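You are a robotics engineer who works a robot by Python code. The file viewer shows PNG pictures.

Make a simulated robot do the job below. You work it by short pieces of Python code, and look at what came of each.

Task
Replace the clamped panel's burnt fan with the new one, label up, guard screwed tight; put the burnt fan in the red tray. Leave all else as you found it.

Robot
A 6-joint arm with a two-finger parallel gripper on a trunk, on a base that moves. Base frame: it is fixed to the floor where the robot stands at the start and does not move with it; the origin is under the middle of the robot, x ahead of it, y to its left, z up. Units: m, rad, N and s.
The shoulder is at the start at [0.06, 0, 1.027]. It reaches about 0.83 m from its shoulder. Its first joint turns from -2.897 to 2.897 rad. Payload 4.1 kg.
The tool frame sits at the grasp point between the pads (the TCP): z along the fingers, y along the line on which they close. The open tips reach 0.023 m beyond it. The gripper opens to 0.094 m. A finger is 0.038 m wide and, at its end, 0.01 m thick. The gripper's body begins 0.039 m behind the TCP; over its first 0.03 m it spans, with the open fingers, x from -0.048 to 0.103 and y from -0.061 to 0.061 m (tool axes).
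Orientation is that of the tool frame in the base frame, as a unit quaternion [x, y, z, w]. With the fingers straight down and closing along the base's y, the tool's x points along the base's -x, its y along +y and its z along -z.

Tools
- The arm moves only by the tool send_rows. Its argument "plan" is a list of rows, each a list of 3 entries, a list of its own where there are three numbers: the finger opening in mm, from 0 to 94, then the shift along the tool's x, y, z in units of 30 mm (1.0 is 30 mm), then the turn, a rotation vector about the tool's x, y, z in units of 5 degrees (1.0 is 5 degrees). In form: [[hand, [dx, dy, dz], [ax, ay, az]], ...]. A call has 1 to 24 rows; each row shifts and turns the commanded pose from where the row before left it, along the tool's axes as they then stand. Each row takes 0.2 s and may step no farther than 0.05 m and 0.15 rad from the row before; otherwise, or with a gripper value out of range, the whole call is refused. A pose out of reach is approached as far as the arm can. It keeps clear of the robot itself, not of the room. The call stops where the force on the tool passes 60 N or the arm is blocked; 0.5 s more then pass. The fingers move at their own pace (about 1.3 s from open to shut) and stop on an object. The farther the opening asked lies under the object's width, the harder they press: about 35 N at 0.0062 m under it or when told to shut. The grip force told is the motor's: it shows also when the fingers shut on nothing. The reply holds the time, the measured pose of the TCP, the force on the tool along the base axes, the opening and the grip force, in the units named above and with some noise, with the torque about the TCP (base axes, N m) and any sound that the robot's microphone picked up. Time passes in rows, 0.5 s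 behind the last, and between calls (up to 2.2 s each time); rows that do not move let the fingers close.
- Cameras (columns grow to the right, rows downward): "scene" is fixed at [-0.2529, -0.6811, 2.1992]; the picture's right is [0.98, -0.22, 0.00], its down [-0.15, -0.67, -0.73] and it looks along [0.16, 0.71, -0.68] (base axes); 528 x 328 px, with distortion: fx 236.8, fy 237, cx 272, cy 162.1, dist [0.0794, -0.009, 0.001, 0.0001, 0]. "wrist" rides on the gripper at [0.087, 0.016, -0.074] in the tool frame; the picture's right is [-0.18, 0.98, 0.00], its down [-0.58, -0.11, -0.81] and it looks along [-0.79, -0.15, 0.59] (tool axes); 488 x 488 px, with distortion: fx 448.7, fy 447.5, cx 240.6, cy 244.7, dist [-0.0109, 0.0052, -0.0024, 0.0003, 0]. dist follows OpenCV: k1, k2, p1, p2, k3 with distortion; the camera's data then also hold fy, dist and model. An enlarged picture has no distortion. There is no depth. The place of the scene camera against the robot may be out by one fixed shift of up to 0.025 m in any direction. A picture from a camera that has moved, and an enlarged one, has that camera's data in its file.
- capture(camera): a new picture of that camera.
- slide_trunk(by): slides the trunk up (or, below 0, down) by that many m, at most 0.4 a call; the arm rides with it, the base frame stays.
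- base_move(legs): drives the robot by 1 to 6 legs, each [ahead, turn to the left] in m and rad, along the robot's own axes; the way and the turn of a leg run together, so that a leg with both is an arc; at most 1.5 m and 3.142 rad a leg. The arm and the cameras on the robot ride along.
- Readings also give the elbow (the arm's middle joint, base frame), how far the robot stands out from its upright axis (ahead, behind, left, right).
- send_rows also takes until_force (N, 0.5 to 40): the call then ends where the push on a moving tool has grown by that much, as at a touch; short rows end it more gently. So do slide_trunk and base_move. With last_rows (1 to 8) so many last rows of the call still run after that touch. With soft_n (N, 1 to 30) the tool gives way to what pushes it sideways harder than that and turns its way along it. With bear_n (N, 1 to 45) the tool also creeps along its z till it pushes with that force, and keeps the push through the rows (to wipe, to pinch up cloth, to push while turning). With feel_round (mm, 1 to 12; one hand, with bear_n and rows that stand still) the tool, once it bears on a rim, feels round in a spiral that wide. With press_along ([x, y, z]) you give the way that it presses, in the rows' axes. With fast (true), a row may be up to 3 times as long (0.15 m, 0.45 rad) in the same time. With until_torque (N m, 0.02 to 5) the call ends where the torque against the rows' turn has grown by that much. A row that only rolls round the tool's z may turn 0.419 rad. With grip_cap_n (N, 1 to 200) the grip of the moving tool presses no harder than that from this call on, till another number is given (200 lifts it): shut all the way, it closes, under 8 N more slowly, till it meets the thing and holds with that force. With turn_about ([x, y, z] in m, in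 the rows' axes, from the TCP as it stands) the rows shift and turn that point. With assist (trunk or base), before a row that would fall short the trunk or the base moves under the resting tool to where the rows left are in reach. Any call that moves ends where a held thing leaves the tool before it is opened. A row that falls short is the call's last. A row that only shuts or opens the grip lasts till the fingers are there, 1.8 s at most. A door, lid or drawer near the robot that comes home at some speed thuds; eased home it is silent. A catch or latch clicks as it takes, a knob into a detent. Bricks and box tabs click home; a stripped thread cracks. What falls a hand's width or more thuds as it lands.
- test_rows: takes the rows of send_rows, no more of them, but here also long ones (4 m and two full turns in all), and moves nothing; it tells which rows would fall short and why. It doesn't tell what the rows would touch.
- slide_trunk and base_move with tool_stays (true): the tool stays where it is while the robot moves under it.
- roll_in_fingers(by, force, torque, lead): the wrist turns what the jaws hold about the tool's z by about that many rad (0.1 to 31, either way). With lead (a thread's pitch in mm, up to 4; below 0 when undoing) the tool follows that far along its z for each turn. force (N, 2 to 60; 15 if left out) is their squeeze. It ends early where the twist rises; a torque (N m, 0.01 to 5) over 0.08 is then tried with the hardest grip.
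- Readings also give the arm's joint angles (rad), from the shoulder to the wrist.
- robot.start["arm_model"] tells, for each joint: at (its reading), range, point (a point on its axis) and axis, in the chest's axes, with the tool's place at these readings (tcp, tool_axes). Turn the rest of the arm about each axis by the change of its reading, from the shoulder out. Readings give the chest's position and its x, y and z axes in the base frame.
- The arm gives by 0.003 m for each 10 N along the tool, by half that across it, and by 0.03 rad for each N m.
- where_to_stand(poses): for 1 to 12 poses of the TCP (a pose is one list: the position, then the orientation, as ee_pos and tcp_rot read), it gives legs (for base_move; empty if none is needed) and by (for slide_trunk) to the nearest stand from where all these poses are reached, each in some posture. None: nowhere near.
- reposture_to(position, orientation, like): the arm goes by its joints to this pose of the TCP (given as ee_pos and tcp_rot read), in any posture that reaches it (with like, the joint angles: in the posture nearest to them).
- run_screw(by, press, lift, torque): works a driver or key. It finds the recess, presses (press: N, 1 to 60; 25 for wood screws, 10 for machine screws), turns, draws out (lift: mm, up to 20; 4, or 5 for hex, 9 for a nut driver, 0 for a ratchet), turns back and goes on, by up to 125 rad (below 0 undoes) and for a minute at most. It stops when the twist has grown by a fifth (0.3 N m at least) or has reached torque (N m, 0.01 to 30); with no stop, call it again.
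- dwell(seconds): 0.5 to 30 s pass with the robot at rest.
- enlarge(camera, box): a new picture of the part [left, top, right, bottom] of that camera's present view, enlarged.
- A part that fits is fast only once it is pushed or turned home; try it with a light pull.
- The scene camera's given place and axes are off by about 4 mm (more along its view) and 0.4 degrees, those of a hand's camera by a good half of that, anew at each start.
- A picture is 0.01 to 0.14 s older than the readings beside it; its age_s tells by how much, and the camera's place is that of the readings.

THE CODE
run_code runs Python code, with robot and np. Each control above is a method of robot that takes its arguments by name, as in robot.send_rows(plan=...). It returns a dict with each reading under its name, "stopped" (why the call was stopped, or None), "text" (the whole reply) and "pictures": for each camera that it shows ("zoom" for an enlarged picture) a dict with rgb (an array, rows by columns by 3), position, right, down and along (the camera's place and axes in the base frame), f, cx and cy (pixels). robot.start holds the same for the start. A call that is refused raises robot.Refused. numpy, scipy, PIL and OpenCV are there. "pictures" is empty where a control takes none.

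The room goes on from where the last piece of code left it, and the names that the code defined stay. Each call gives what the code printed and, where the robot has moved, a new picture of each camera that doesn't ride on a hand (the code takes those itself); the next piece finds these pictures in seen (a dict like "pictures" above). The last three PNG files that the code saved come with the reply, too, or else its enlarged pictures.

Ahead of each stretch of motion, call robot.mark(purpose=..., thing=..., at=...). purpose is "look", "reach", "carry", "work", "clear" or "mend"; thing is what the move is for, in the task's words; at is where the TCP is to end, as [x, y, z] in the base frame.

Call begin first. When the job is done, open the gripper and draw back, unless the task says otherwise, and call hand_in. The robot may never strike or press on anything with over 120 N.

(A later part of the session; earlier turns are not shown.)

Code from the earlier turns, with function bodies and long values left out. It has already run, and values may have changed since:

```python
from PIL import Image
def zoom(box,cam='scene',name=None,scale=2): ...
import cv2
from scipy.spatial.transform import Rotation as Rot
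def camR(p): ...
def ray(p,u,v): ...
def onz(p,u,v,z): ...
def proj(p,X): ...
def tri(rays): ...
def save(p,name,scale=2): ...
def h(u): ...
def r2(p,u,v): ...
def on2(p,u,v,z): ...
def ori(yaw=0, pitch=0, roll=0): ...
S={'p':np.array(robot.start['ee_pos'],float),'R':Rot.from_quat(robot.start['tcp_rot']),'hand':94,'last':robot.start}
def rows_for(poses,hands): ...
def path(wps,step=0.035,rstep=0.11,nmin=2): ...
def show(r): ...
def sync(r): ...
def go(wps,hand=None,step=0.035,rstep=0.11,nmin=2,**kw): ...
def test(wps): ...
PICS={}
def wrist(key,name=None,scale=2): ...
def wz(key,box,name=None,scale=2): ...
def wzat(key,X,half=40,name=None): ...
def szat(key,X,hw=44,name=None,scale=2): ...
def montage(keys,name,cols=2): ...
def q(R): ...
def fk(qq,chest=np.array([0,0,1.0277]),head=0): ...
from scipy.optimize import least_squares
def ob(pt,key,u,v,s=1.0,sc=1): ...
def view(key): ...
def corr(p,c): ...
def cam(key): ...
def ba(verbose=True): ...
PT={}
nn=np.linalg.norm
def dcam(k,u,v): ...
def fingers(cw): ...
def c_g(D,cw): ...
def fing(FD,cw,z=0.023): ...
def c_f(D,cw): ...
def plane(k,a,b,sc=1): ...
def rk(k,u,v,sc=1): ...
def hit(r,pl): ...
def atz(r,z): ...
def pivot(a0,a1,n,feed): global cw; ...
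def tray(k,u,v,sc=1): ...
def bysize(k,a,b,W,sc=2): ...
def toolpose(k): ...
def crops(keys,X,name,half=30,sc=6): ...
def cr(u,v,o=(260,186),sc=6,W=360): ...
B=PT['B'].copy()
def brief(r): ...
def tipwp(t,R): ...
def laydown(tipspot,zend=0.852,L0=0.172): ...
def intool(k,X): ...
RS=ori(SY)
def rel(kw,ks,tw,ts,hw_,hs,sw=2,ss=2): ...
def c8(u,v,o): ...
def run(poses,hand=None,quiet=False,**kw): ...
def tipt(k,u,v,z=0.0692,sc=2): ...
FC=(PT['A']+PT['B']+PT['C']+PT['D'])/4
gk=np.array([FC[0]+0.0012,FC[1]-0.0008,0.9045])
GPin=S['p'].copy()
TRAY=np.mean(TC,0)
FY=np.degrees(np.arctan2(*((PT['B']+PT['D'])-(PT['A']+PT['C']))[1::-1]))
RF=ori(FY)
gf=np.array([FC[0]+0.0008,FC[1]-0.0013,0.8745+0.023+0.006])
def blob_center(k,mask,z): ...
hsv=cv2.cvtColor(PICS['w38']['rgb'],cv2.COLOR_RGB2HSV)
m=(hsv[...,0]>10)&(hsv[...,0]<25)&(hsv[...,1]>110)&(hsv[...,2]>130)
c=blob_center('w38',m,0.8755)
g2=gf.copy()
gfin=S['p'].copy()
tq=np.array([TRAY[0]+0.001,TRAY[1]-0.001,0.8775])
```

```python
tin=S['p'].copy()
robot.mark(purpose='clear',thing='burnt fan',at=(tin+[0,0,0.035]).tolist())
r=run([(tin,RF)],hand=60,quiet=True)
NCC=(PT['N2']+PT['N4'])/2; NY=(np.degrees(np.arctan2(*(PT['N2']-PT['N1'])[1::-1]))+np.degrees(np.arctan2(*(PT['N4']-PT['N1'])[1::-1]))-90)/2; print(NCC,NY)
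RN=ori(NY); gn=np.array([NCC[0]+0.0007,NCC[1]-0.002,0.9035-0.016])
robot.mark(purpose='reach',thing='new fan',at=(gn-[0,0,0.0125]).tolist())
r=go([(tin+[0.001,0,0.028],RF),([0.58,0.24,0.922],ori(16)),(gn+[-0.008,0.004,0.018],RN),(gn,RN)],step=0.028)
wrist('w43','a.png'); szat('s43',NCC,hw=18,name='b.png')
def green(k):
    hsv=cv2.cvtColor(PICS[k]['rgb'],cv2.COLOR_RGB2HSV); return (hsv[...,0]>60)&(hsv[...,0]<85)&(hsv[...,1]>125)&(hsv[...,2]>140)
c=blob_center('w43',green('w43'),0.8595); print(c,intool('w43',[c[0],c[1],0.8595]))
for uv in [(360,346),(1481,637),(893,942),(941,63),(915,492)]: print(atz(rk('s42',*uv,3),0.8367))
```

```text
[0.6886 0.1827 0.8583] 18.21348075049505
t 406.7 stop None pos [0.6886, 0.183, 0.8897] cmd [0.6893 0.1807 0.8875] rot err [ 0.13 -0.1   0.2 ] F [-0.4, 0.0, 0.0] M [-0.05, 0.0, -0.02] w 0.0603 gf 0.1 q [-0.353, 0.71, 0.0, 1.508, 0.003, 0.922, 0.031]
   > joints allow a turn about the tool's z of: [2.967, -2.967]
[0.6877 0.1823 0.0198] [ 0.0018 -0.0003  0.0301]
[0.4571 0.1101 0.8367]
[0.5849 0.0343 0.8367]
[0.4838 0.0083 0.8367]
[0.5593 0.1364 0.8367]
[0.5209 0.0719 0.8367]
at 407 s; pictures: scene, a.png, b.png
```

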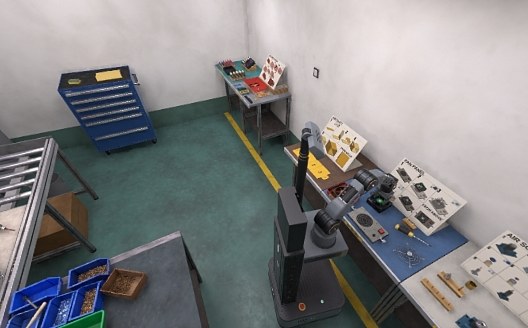

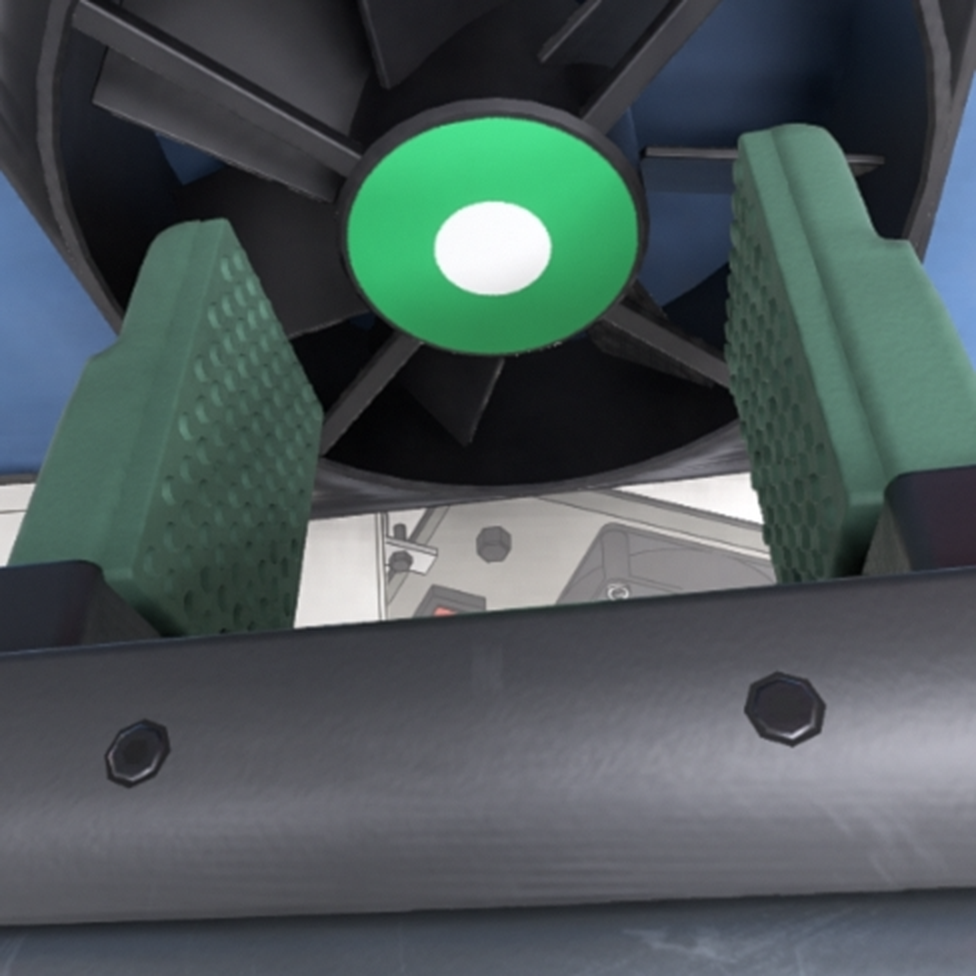

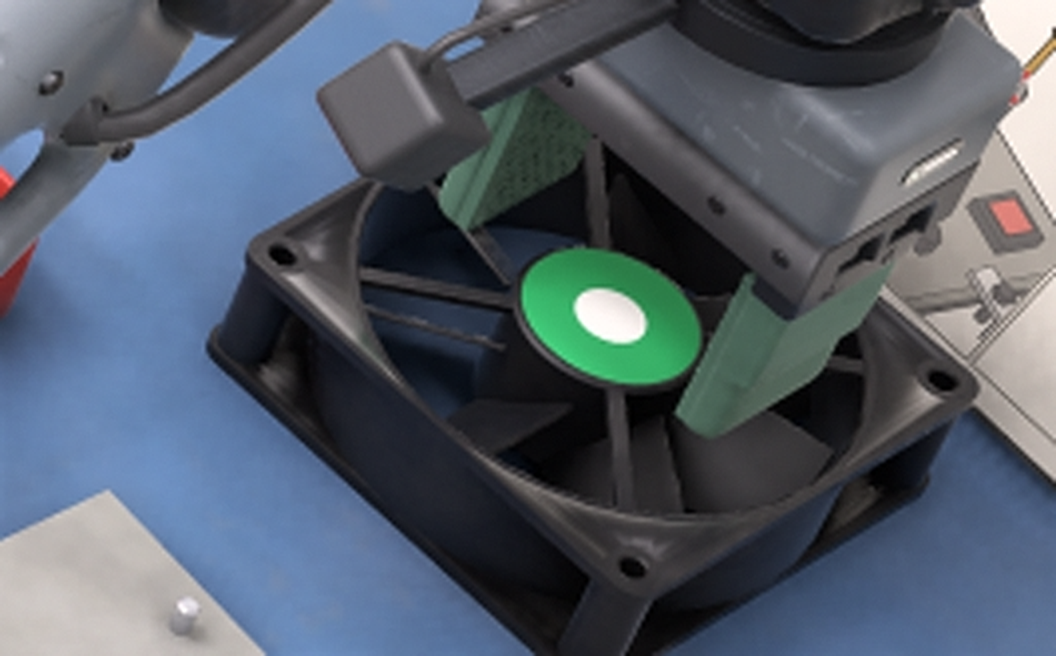

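```python
g2=gn+RN.apply([0.0011,-0.0004,0.0125+0.0015])
r=go([(g2,RN)],step=0.004,until_force=3)
gnin=S['p'].copy()
r=run([(gnin,RN)]*2,hand=0)
wrist('w44','a.png'); szat('s44',NCC,hw=18,name='b.png')
def circ_tool(k,mask,R_=0.0199):
    cs,_=cv2.findContours(mask.astype(np.uint8),cv2.RETR_EXTERNAL,cv2.CHAIN_APPROX_NONE); c=cv2.convexHull(max(cs,key=cv2.contourArea))[:,0]
    rs=[tray(k,u,v) for u,v in c]; o=rs[0][0]; D=np.array([d for _,d in rs])
    def f(x):
        P=o+D*((x[2]-o[2])/D[:,2])[:,None]; return nn(P[:,:2]-x[:2],axis=1)-R_
    return least_squares(f,[0,0,0.016],loss='soft_l1',f_scale=0.0002).x
def orange(k):
    hsv=cv2.cvtColor(PICS[k]['rgb'],cv2.COLOR_RGB2HSV); return (hsv[...,0]>10)&(hsv[...,0]<25)&(hsv[...,1]>110)&(hsv[...,2]>110)
def green(k):
    hsv=cv2.cvtColor(PICS[k]['rgb'],cv2.COLOR_RGB2HSV); return (hsv[...,0]>60)&(hsv[...,0]<85)&(hsv[...,1]>125)&(hsv[...,2]>100)
print(circ_tool('w39',orange('w39')),circ_tool('w44',green('w44')))
Image.fromarray(np.dstack([cv2.equalizeHist(cv2.cvtColor(PICS[k]['rgb'],cv2.COLOR_RGB2GRAY)) for k in ('w39','w44','w44')])).resize((976,976)).save('c.png')
```

```text
t 408.0 stop None pos [0.6882, 0.1801, 0.8758] cmd [0.6883 0.18   0.8735] rot err [ 0.26 -0.19  0.2 ] F [0.6, -0.3, -0.9] M [0.0, -0.02, -0.01] w 0.0603 gf 0.0 q [-0.351, 0.73, 0.0, 1.518, 0.003, 0.89, 0.03]
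   > joints allow a turn about the tool's z of: [2.967, -2.967]
t 409.1 stop None pos [0.6883, 0.1803, 0.8759] cmd [0.6883 0.18   0.8735] rot err [ 0.13 -0.1   0.32] F [-0.8, 0.6, 0.1] M [0.03, 0.09, 0.02] w 0.0433 gf 35.1 q [-0.351, 0.73, 0.0, 1.518, 0.002, 0.89, 0.03]
   > mean force: [0.25, 0.0, 0.38]
   > joints allow a turn about the tool's z of: [2.967, -2.967]
[0.0008 0.0002 0.016 ] [0.0002 0.0003 0.0169]
at 409 s; pictures: scene, a.png, b.png, c.png
```

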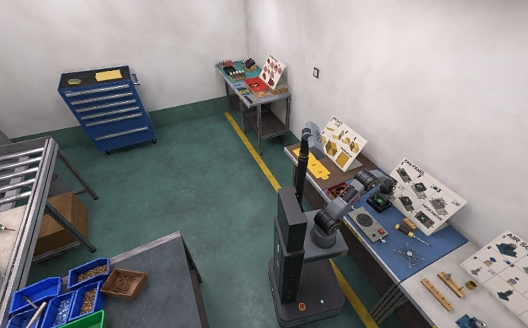

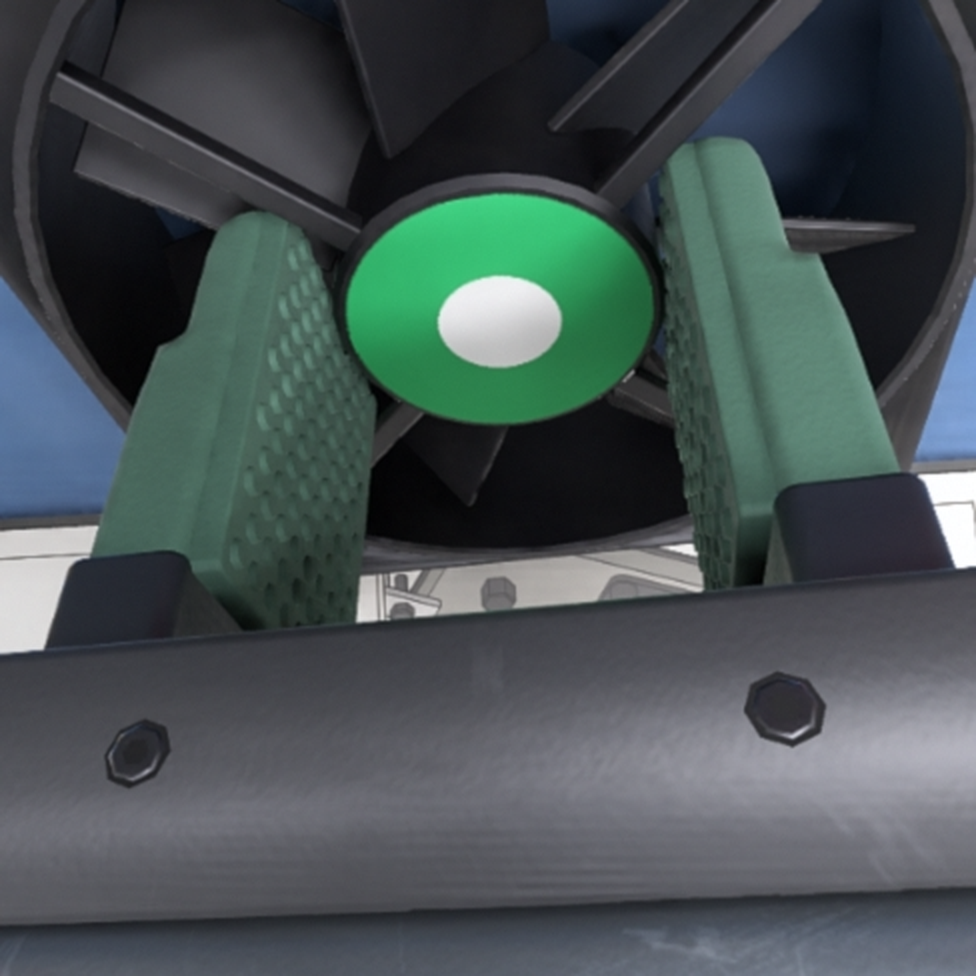

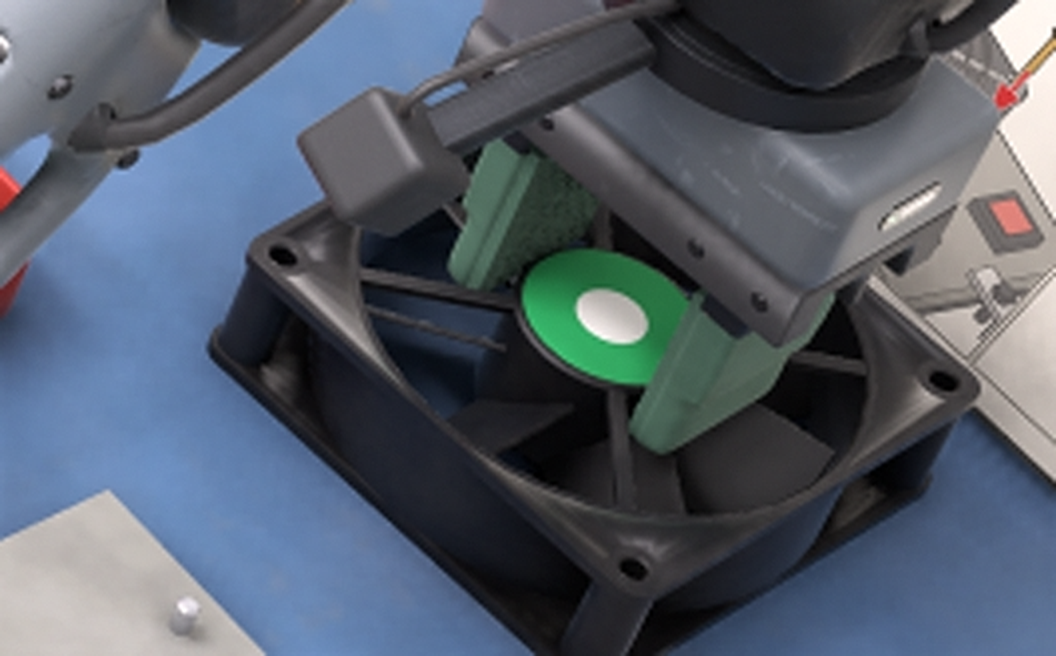

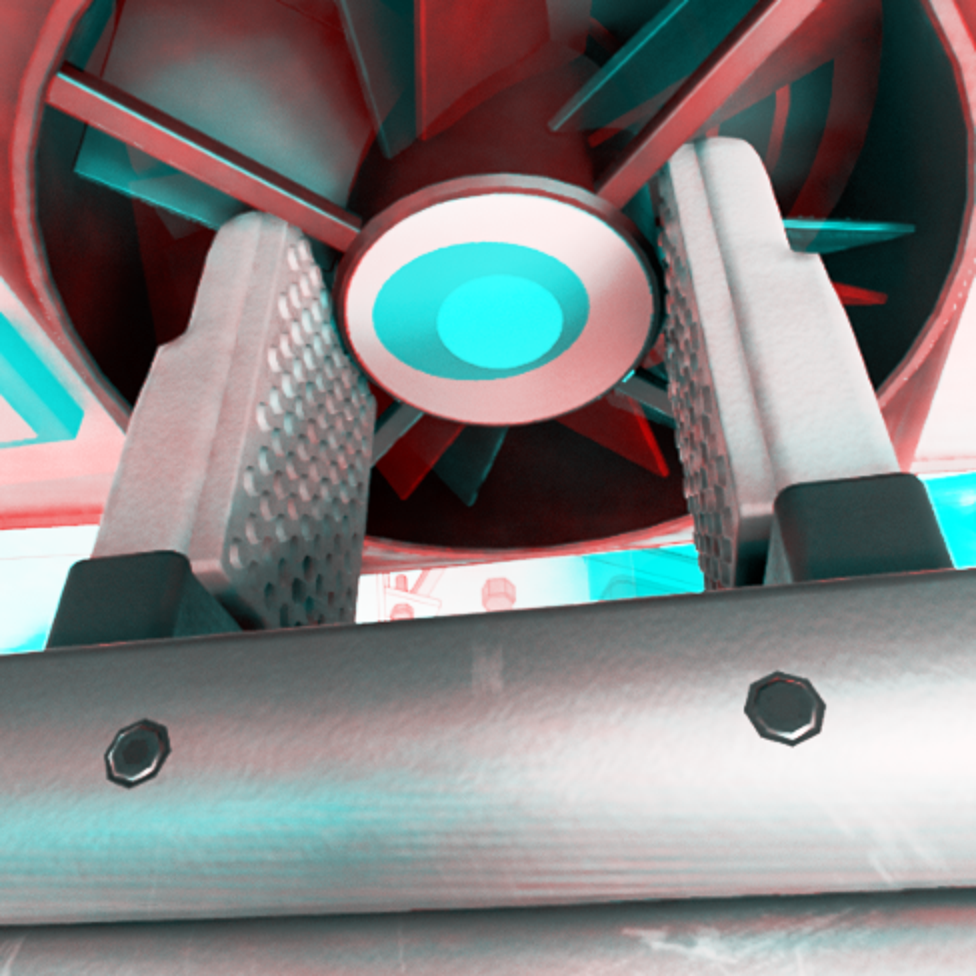

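```python
robot.mark(purpose='carry',thing='new fan onto the panel',at=gfin.tolist())
r=go([(gnin+[-0.003,-0.002,0.04],RN),([0.60,0.125,0.935],ori(16)),(gfin+[0.004,0.003,0.032],RF),(gfin+[0,0,0.013],RF)],step=0.024)
wrist('w45','a.png',1); szat('s45',FC,hw=17,name='b.png')
def dark_center(k,u,v,sc=2,rad=9):
    u,v=(u+.5)/sc-.5,(v+.5)/sc-.5
    g_=PICS[k]['rgb'].astype(float).mean(2); yy,xx=np.mgrid[:g_.shape[0],:g_.shape[1]]
    for i in range(4):
        m=(xx-u)**2+(yy-v)**2<rad**2; lo,hi=np.percentile(g_[m],[10,85]); w=np.clip((lo+0.6*(hi-lo)-g_)/(0.4*(hi-lo)),0,1)*m
        u,v=(w*xx).sum()/w.sum(),(w*yy).sum()/w.sum()
    return u,v
ref={}
for k,dz,uvs in [('s38',0,[(271,257),(971,437),(602,626)]),('s39',0,[(271,257),(971,437),(602,626)]),('s40',.03,[(302,176),(1014,356),(641,546)]),('s45',.013,[(284,222),(989,402),(619,591)])]:
    ref[k]=np.array([onz(cam(k),*dark_center(k,*uv),0.8748+dz) for uv in uvs]); print(k,((ref[k]-ref['s38'])[:,:2]*1e3).round(2).tolist())
```

```text
t 411.9 stop None pos [0.5213, 0.0728, 0.9031] cmd [0.5217 0.0706 0.904 ] rot err [ 0.17 -0.44  0.37] F [0.3, 0.3, -2.4] M [0.0, -0.02, -0.01] w 0.0433 gf 34.9 q [-0.215, 0.188, 0.0, 2.299, 0.003, 0.646, -0.042]
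   > joints allow a turn about the tool's z of: [2.967, -2.967]
s38 [[0.0, 0.0], [0.0, 0.0], [0.0, 0.0]]
s39 [[0.12, 0.4], [0.05, 0.5], [0.07, 0.24]]
s40 [[0.15, 0.23], [0.41, 0.52], [0.45, 0.27]]
s45 [[1.25, 1.1], [2.17, 2.1], [1.85, 1.09]]
at 412 s; pictures: scene, a.png, b.png
```

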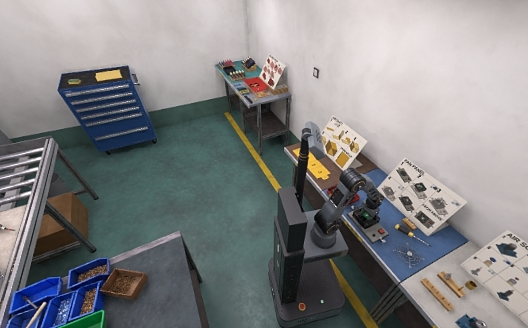

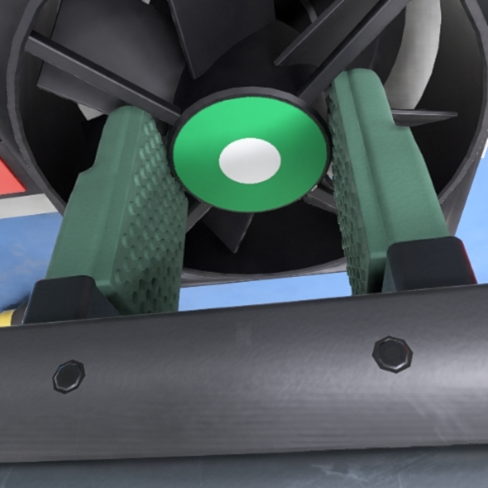

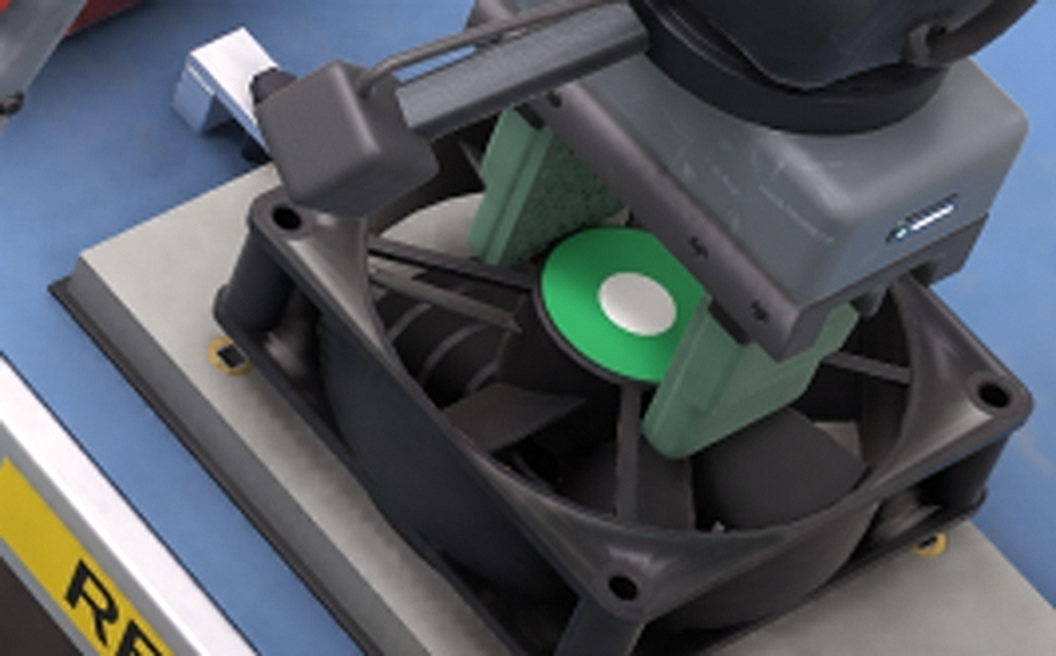

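```python
def pair(keys,box,name,sc=8):
    Image.fromarray(np.hstack([np.array(Image.fromarray(PICS[k]['rgb']).crop(box).resize(((box[2]-box[0])*sc,(box[3]-box[1])*sc),Image.LANCZOS)) for k in keys])).save(name)
pair(['w38','w45','w39'],(0,165,50,250),'a.png',8)
def shift(k1,k2,box,mask=None):
    a=cv2.cvtColor(PICS[k1]['rgb'],cv2.COLOR_RGB2GRAY).astype(np.float32); b=cv2.cvtColor(PICS[k2]['rgb'],cv2.COLOR_RGB2GRAY).astype(np.float32)
    W=np.array([[1,0,box[0]],[0,1,box[1]]],np.float32)
    cc,W=cv2.findTransformECC(a[box[1]:box[3],box[0]:box[2]],b,W,cv2.MOTION_TRANSLATION,(3,200,1e-6),None,3)
    return W[:,2]-box[:2],cc
for box,z in [((436,98,484,132),0.97),((335,118,390,172),0.95),((122,32,220,116),0.985)]:
    s,cc=shift('s38','s45',np.array(box)); u,v=(box[0]+box[2])/2,(box[1]+box[3])/2
    print(s,cc,(onz(cam('s45'),u+s[0],v+s[1],z+0.0005)-onz(cam('s38'),u,v,z))*1e3)
for q_ in ([-0.213, 0.192, 0.0, 2.3, 0.003, 0.641, -0.038],[-0.215, 0.188, 0.0, 2.299, 0.003, 0.646, -0.042],[-0.213, 0.225, 0.0, 2.307, 0.005, 0.604, -0.038]): print(fk(q_,np.array([.14,.0006,1.0275]),.0036)[0])
```

```text
[ 2.6219 -5.7837] 0.9904981615695295 [2.246 2.099 0.5  ]
[12.3752  4.3029] 0.7991269595560977 [ 3.6674 -3.3502  0.5   ]
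[ 0.6796 -5.0087] 0.675737129611856 [1.1615 1.9519 0.5   ]
[0.5215 0.0719 0.9038]
[0.5214 0.0726 0.9053]
[0.5207 0.0719 0.8914]
at 412 s; pictures: a.png
```

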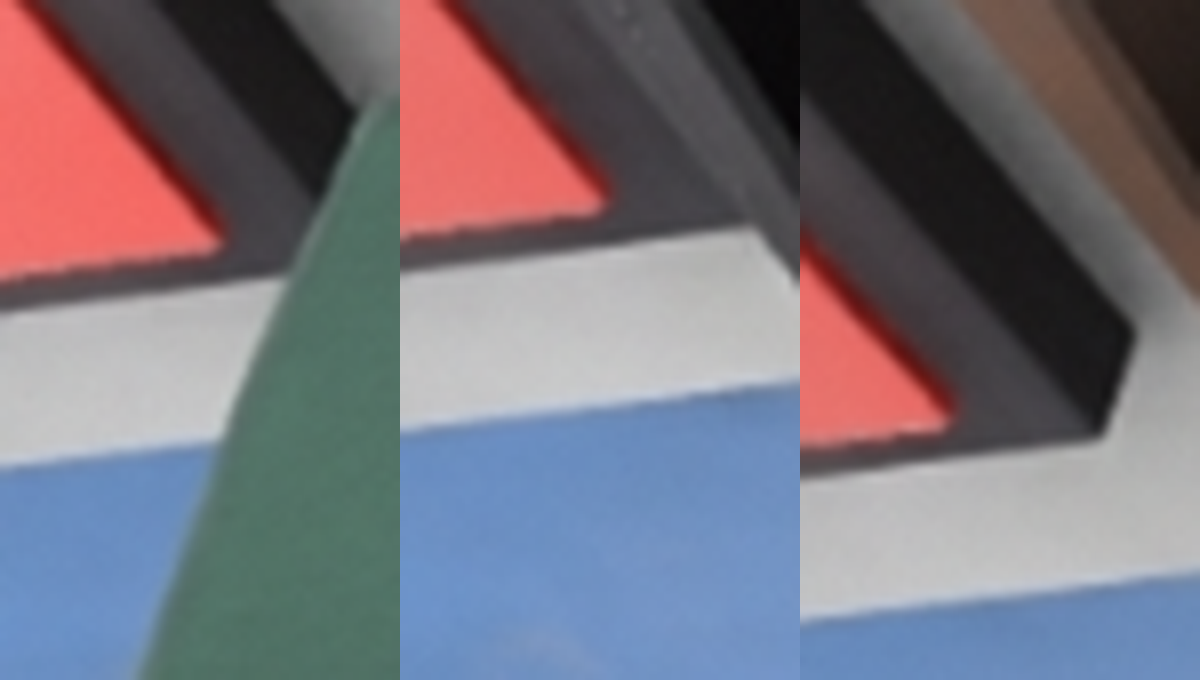

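```python
def pv(u,v): return (u+.5)/8-.5,165+(v+.5)/8-.5
c38=cam('w38'); Xr=onz(c38,*pv(226,246),0.8465); tp,_=toolpose('w38')
led=onz(cam('s38'),460,115,0.97); led2=np.array([460+2.62,115-5.78])
holes=ref['s39']+[0.0003,0,0.0125]; huv=np.array([dark_center('s45',*uv) for uv in [(284,222),(989,402),(619,591)]])
def f(x):
    Rr=Rot.from_rotvec(x[3:]); T=lambda X:tp+x[:3]+Rr.apply(X-tp); Ti=lambda X:tp+Rr.inv().apply(X-tp-x[:3])
    return np.r_[(proj(c38,Ti(Xr))[0]-pv(210,207))/0.25,(proj(cam('s45'),T(led))[0]-led2)/0.2,((proj(cam('s45'),T(holes))-huv)/0.7).ravel(),(x[3:]-np.radians([0,-0.08,0.3]))/0.0015]
x=least_squares(f,np.zeros(6),x_scale=1e-3); print(x.x[:3]*1e3,np.degrees(x.x[3:]),x.fun.round(1))
dz=0.0125+x.x[2]
def fanerr(k,uvs,dz,refp):
    P=np.array([onz(cam(k),*dark_center(k,*uv),0.8748+dz) for uv in uvs]); d=(P-refp)[:,:2]; rr=(refp-FC)[:,:2]
    M=np.zeros((2*len(P),3)); M[0::2,0]=1;M[1::2,1]=1;M[0::2,2]=-rr[:,1];M[1::2,2]=rr[:,0]
    s=np.linalg.lstsq(M,d.ravel(),rcond=None)[0]; print('err mm',s[:2]*1e3,'deg',np.degrees(s[2])); return s
s=fanerr('s45',[(284,222),(989,402),(619,591)],dz,ref['s38'])
print('pin top',tri([rk('s42',904,908,3),(np.array([*PT['C'][:2],1.0]),np.array([0,0,-1.]))]))
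```

```text
[0.7858 0.8514 1.8201] [-0.1458  0.1266  0.2948] [-0.3 -1.5 -0.9  2.1  0.5 -1.8 -0.6 -0.6  0.5 -2.  -1.7  2.4 -0.1]
err mm [0.8007 0.7927] deg 0.45570368696663355
pin top (array([0.483 , 0.0081, 0.8455]), [0.0001628418386430653, 0.00016284183864316172])
at 412 s; pictures: none, as the robot has not moved
```

```python
RF2=ori(FY-0.5)
r=go([(S['p']+[-0.0008,-0.001,-0.004],RF2)],step=0.003)
wrist('w46'); szat('s46',FC,hw=17,name='b.png')
pair(['w38','w46','w39'],(0,165,50,250),'a.png',8)
print(fk(r['joint angles'],np.array([.14,.0006,1.0275]),.0036)[0])
s=fanerr('s46',[(281,229),(986,410),(615,598)],0.0103,ref['s38'])
```

```text
t 412.7 stop None pos [0.5202, 0.0715, 0.9011] cmd [0.5209 0.0696 0.9   ] rot err [ 0.28 -0.43  0.41] F [0.1, -0.8, -2.7] M [0.04, 0.03, 0.0] w 0.0433 gf 35.0 q [-0.211, 0.197, 0.0, 2.302, 0.003, 0.634, -0.035]
   > joints allow a turn about the tool's z of: [2.967, -2.967]
[0.5214 0.0712 0.9017]
err mm [ 0.0604 -0.5208] deg -0.10161122399395135
at 413 s; pictures: scene, b.png, a.png
```

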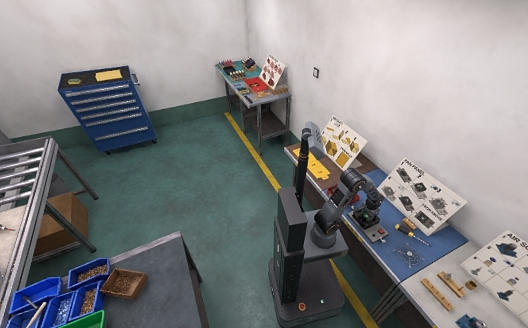

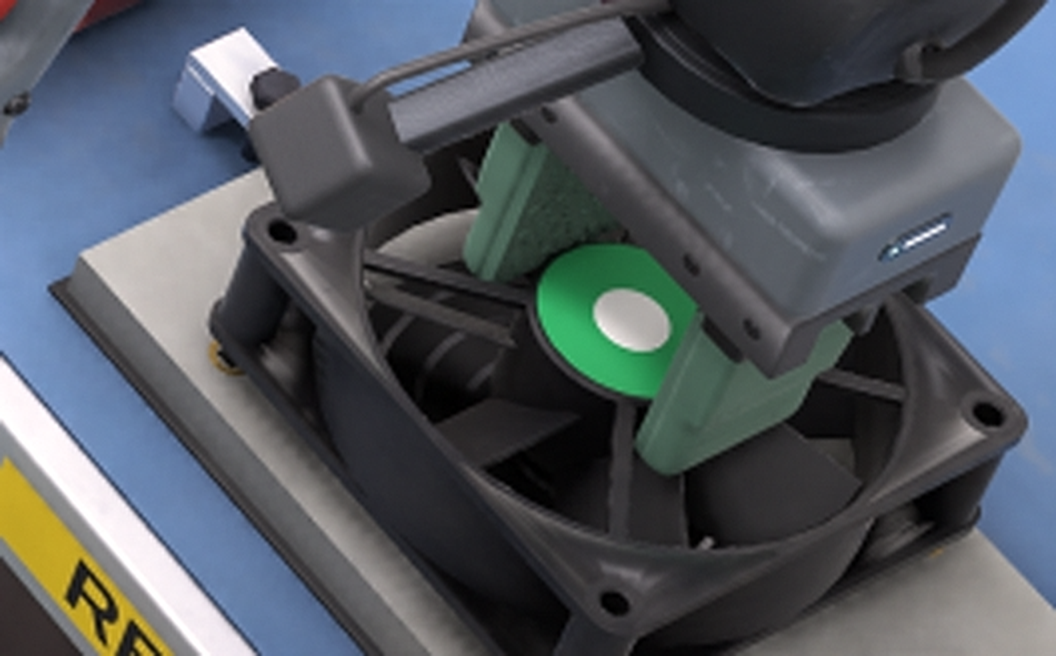

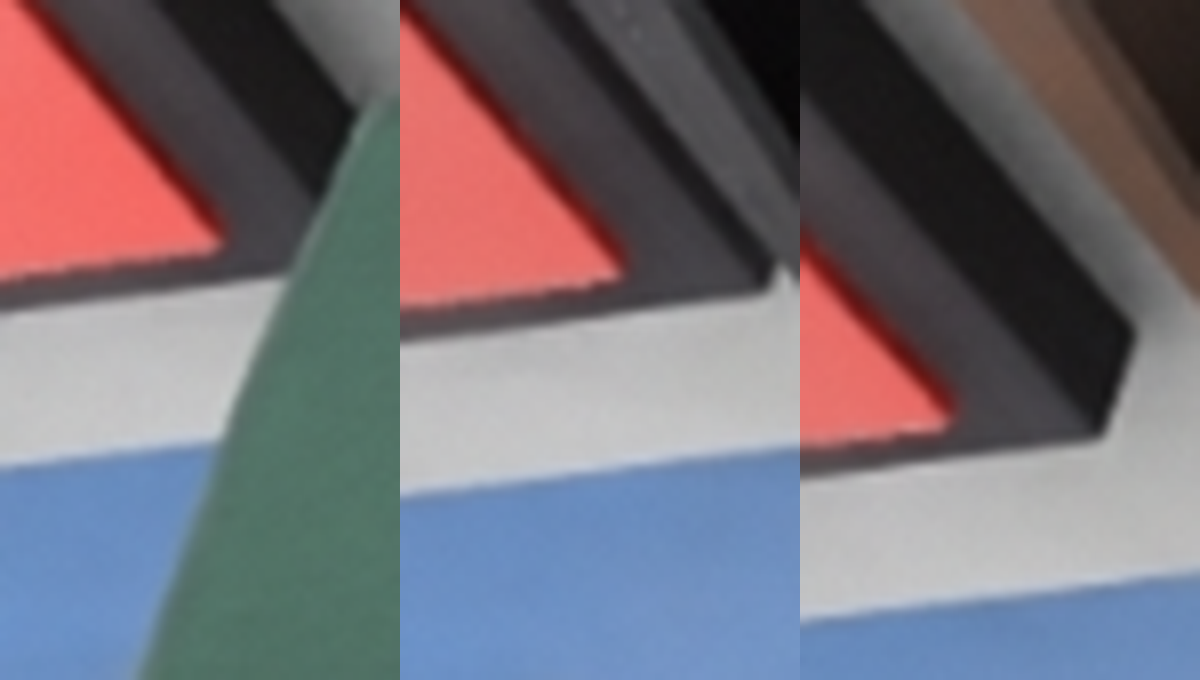

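```python
p0=S['p'].copy()
r=go([(p0+[0.0001,0.0004,-0.001],RF2),(p0+[0.0002,0.0004,-0.013],RF2)],step=0.002,until_force=7)
wrist('w47'); szat('s47',FC,hw=17,name='b.png')
pair(['w38','w47','w39'],(0,165,50,250),'a.png',8)
s=fanerr('s47',[(271,257),(971,437),(602,626)],0,ref['s38'])
```

```text
t 414.7 stop stopped in row 8: the force on the tool changed by as much as was asked; the commanded pose now lies on the row's line, as far along as the tool got pos [0.5214, 0.0718, 0.8924] cmd [0.5211 0.07   0.8924] rot err [ 0.14 -0.21  0.19] F [-1.2, -0.4, -2.2] M [0.02, 0.04, -0.02] w 0.0433 gf 35.0 q [-0.213, 0.223, 0.0, 2.307, 0.003, 0.606, -0.033]
   > joints allow a turn about the tool's z of: [2.967, -2.967]
   > stopped in row 8: the force on the tool changed by as much as was asked; the commanded pose now lies on the row's line, as far along as the tool got
err mm [0.0704 0.0459] deg -0.3037621985553037
at 415 s; pictures: scene, b.png, a.png
```

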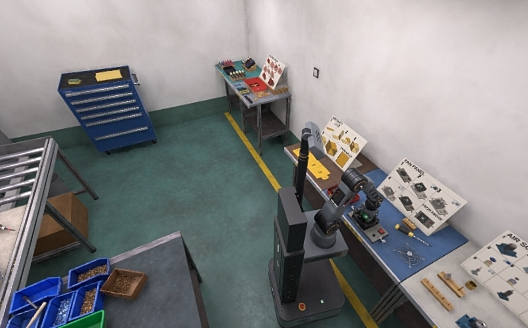

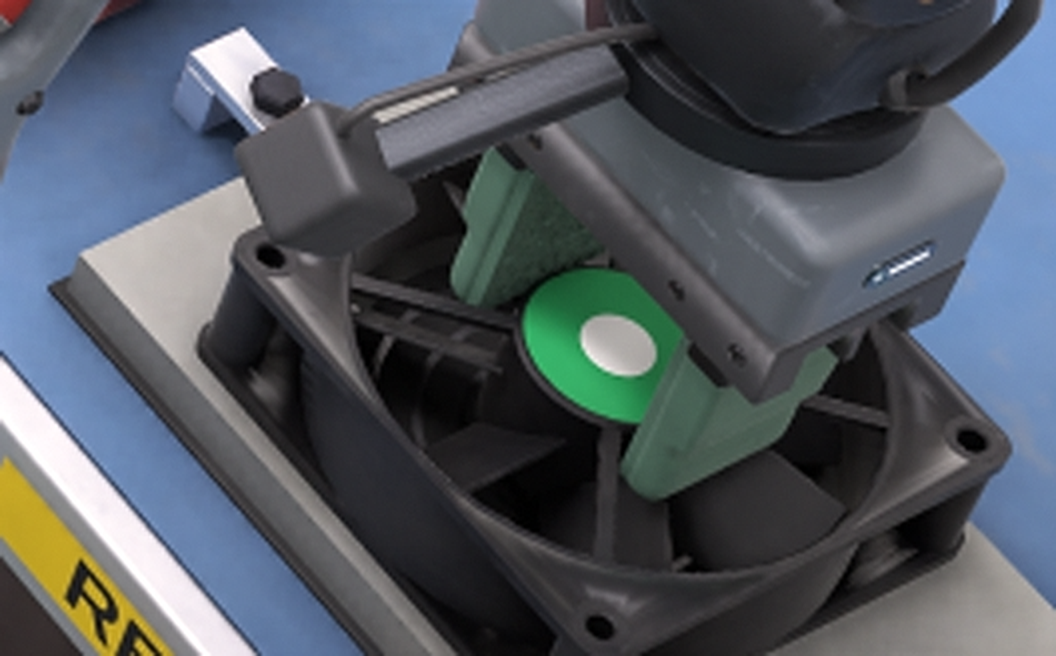

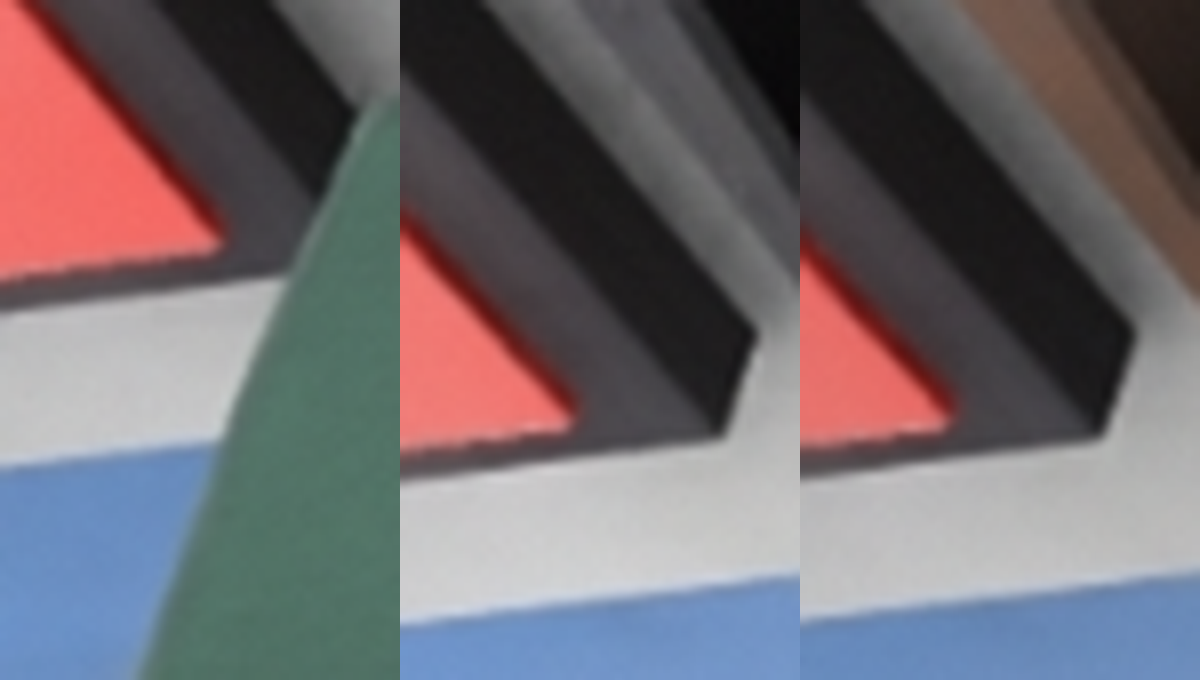

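```python
S['p'][2]=0.8916; p0=S['p'].copy(); RF3=ori(FY-0.2)
r=run([(p0-[0,0,0.0005],RF3)],hand=0,quiet=True)
robot.mark(purpose='clear',thing='new fan',at=(p0+[0,0,0.03]).tolist())
r=run([(S['p'],RF3)],hand=60,quiet=True)
szat('s48',FC,hw=17); s=fanerr('s48',[(271,257),(971,437),(602,626)],0,ref['s38'])
gp=GPin.copy(); gp[2]=0.8495
robot.mark(purpose='reach',thing='guard',at=gp.tolist())
ps=path([(p0+[0.001,-0.002,0.026],ori(FY-1)),([0.59,-0.06,0.925],ori(-10)),(gp+[-0.004,0.008,0.035],ori(-29)),(gp+[0,0,0.012],RS),(gp,RS)],step=0.028)
r=run(ps,hand=[60]*3+[40]*(len(ps)-3))
wrist('w49','a.png',1); szat('s49',FC,hw=17,name='b.png')
```

```text
err mm [0.113  0.1449] deg -0.2280605749108828
t 419.3 stop None pos [0.6609, -0.183, 0.8495] cmd [ 0.66   -0.185   0.8495] rot err [ 0.3  -0.2   0.33] F [0.1, 0.2, 0.1] M [-0.03, 0.0, 0.0] w 0.0402 gf 0.0 q [0.386, 0.716, 0.0, 1.641, 0.009, 0.784, 0.14]
   > joints allow a turn about the tool's z of: [2.793, -3.142]
at 419 s; pictures: scene, a.png, b.png
```

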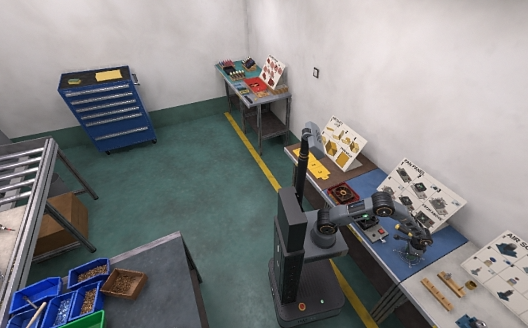

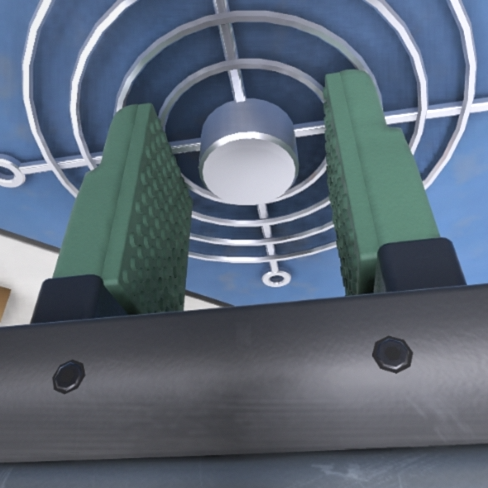

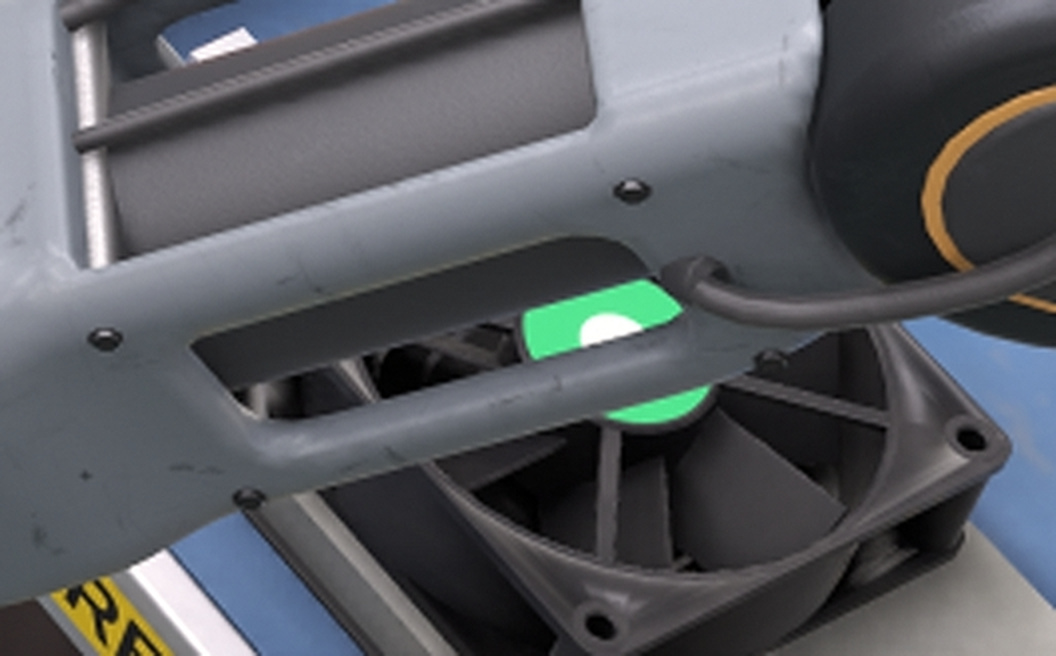

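```python
NH=np.array([onz(cam('s48'),*dark_center('s48',*uv),0.8748) for uv in [(271,257),(971,437),(602,626)]]); print(NH)
r=run([(gp,RS)],hand=0)
robot.mark(purpose='carry',thing='guard onto the new fan',at=gk.tolist())
if 0.022<r['grip_width']<0.028:
    g3=gk+[-0.0003,-0.0005,0]
    r=go([(gp+[-0.002,0.004,0.04],RS),([0.615,-0.10,0.925],RS),(g3+[0.006,-0.011,0.02],RS),(g3+[0,0,0.003],RS)],step=0.026)
wrist('w50'); szat('s50',FC,hw=17,name='b.png',scale=3)
wzat('w50B',[B[0],B[1],0.879]); wzat('w50C',PT['C']); montage(['w50B','w50C'],'a.png')
print(fk(r['joint angles'],np.array([.14,.0006,1.0275]),.0036)[0],fk([-0.216, 0.194, 0.0, 2.297, 0.003, 0.646, 0.747],np.array([.14,.0006,1.0275]),.0036)[0])
```

```text
[[0.457  0.1104 0.8748]
 [0.5845 0.0335 0.8748]
 [0.4824 0.008  0.8748]]
t 420.0 stop None pos [0.6609, -0.1829, 0.8495] cmd [ 0.66   -0.185   0.8495] rot err [ 0.19 -0.17 -0.14] F [0.3, -0.2, 0.3] M [-0.04, 0.03, 0.0] w 0.0246 gf 35.0 q [0.386, 0.714, 0.0, 1.642, 0.007, 0.784, 0.148]
   > mean force: [-0.18, 0.14, 0.14]
   > joints allow a turn about the tool's z of: [2.793, -3.142]
t 423.4 stop None pos [0.5222, 0.0715, 0.9075] cmd [0.5218 0.0706 0.9075] rot err [ 0.19 -0.17 -0.14] F [0.4, 0.4, -0.3] M [0.0, 0.01, 0.0] w 0.0246 gf 34.8 q [-0.209, 0.183, 0.0, 2.293, 0.005, 0.661, 0.745]
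   > joints allow a turn about the tool's z of: [2.269, -3.665]
[0.5222 0.071  0.9084] [0.5214 0.0729 0.9038]
at 423 s; pictures: scene, b.png, a.png
```

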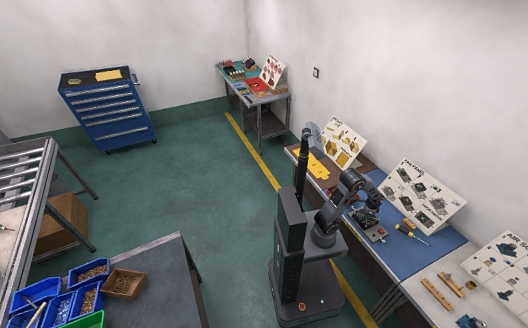

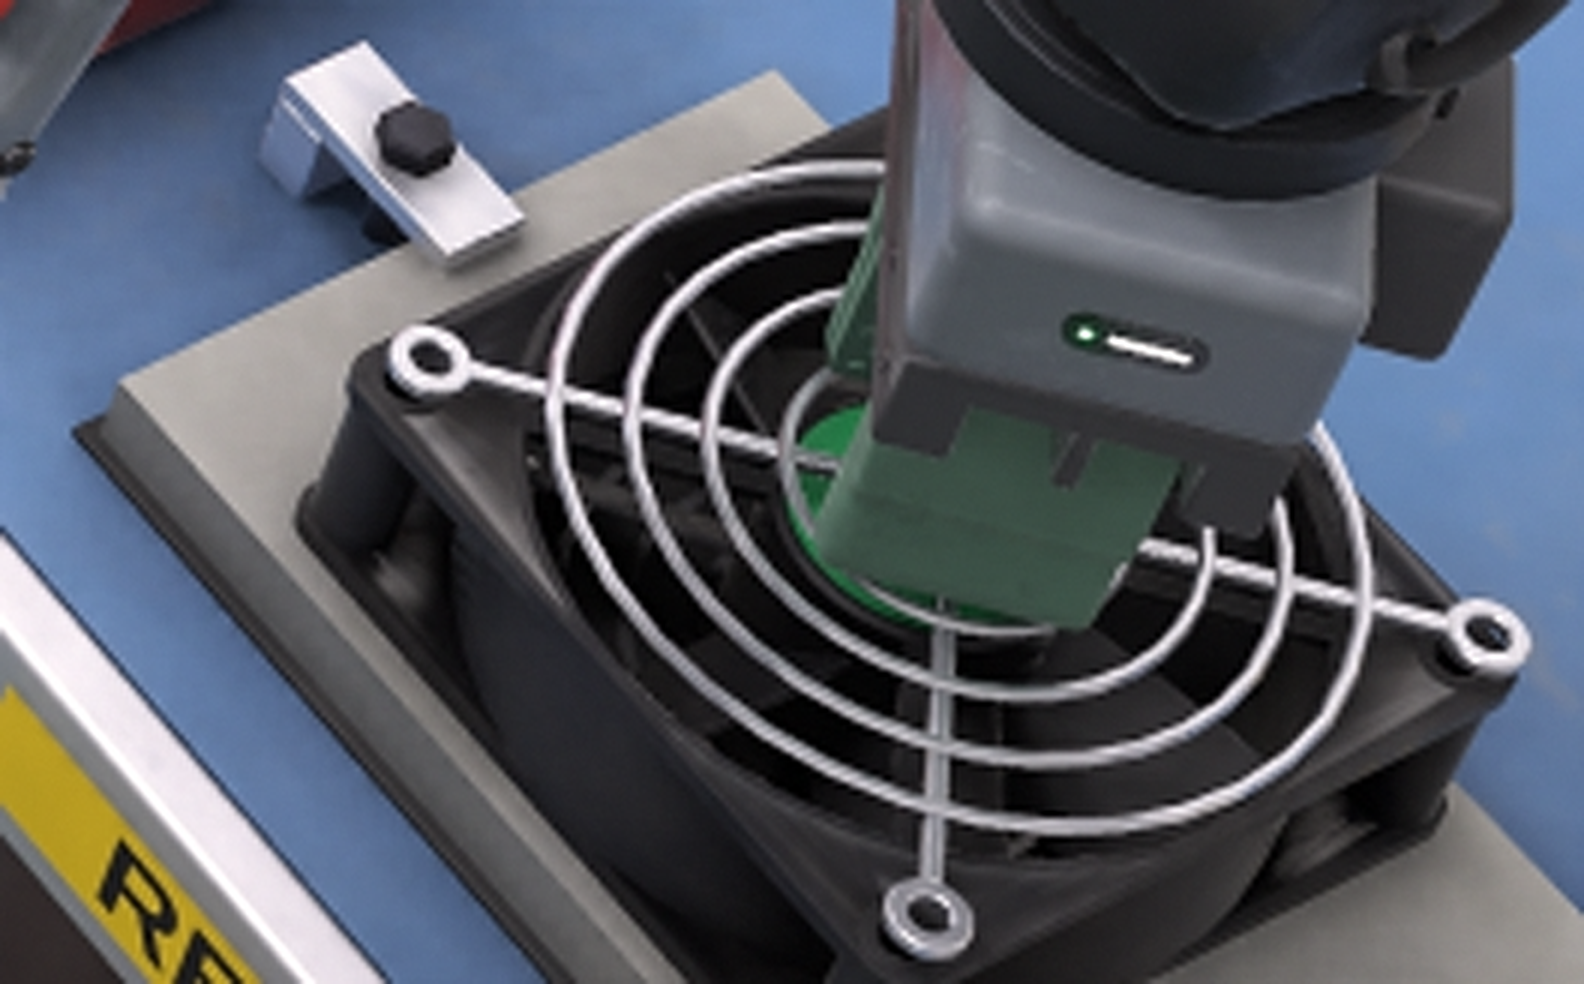

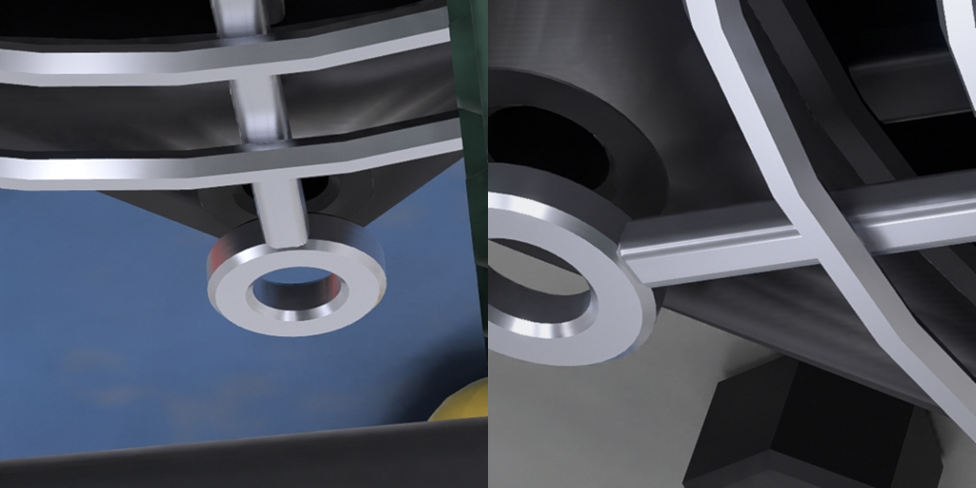

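```python
hB=dark_center('s48',971,437); hC=dark_center('s48',602,626); hA=dark_center('s48',271,257)
d3=lambda u,v:((u+.5)/3-.5,(v+.5)/3-.5)
eB=rel('w50B','s50',(297,292),d3(1490,633),(286.5,188),hB,1,1)
eC=rel('w50C','s50',(525,286),d3(929,914),(545,151),hC,1,1)
def crops2(k,Xs,name,half=24,sc=8):
    ims=[]
    for kk in k:
        row=[]
        for X in Xs:
            u,v=np.round(proj(cam(kk),X)[0]).astype(int)
            row.append(np.array(Image.fromarray(PICS[kk]['rgb']).crop((u-half,v-half,u+half,v+half)).resize((2*half*sc,2*half*sc),Image.LANCZOS)))
        ims.append(np.hstack(row))
    Image.fromarray(np.vstack(ims)).save(name)
def eye_center(k,X,z):
    # rectify onto the plane z and match a bright ring with a dark middle
    cm=cam(k); n=161; g_=(np.arange(n)-80)*0.00015; xx,yy=np.meshgrid(g_,g_)
    uv=proj(cm,np.c_[X[0]+xx.ravel(),X[1]+yy.ravel(),np.full(n*n,z)]).astype(np.float32).reshape(n,n,2)
    im=cv2.remap(PICS[k]['rgb'].mean(2).astype(np.float32),uv[...,0],uv[...,1],cv2.INTER_CUBIC)
    rr=np.hypot(xx,yy)[32:-32,32:-32]; t=cv2.GaussianBlur(((rr>0.003)&(rr<0.006)).astype(np.float32),(0,0),2.5)
    m=cv2.matchTemplate(im,t,cv2.TM_CCOEFF_NORMED); _,mx,_,l=cv2.minMaxLoc(m)
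    return np.array([X[0]+(l[0]-32)*0.00015,X[1]+(l[1]-32)*0.00015,z])
print('bias',(eye_center('s2P',PT['C'],0.8778)-ref['s38'][2])*1e3,(eye_center('s24',PT['C'],0.8778)-ref['s38'][2])*1e3,(eye_center('s24',B,0.8778)-ref['s38'][1])*1e3)
zz=0.8748+(eB[2]+eC[2])/2
for i in range(3): print((eye_center('s50',NH[i],zz)-NH[i])*1e3)
```

```text
tip [0.5873 0.0331 0.8813] hole [0.5853 0.0341 0.8741] res [0.03 0.28] tip-hole mm [ 2.0544 -0.9704  7.1787]
tip [0.4852 0.0078 0.881 ] hole [0.4835 0.0088 0.8734] res [0.24 0.24] tip-hole mm [ 1.7775 -0.9379  7.6335]
bias [-0.0746 -0.2986  3.    ] [0.0754 0.0014 3.    ] [-0.2543  0.1451  3.    ]
[ 1.65   -1.2     7.4061]
[ 1.95   -0.9     7.4061]
[ 1.5    -1.35    7.4061]
at 423 s; pictures: none, as the robot has not moved
```

```python
r=go([(S['p']+[-0.0018,0.001,-0.0033],RS)],step=0.003)
wrist('w51'); szat('s51',FC,hw=17)
wzat('w51B',[B[0],B[1],0.877]); wzat('w51C',PT['C']); montage(['w51B','w51C'],'a.png')
im=np.array(Image.open('a.png')); Image.fromarray(((im/255.)**0.6*255).astype(np.uint8)).save('a.png')
f1=fk(r['joint angles'],np.array([.14,.0006,1.0275]),.0036)[0]; print(f1)
zz2=zz+(f1[2]-0.9084)
for i in range(3): print((eye_center('s51',NH[i],zz2)-NH[i])*1e3)
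```

```text
t 424.3 stop None pos [0.5214, 0.0726, 0.9036] cmd [0.52   0.0716 0.9042] rot err [ 0.19 -0.17 -0.14] F [-0.3, 0.6, -0.6] M [-0.03, 0.02, -0.01] w 0.0246 gf 35.4 q [-0.215, 0.192, 0.0, 2.299, 0.005, 0.648, 0.75]
   > joints allow a turn about the tool's z of: [2.269, -3.665]
[0.5205 0.0726 0.904 ]
[0.3    0.45   3.0149]
[0.45   0.6    3.0149]
[0.3    0.45   3.0149]
at 424 s; pictures: scene, a.png
```

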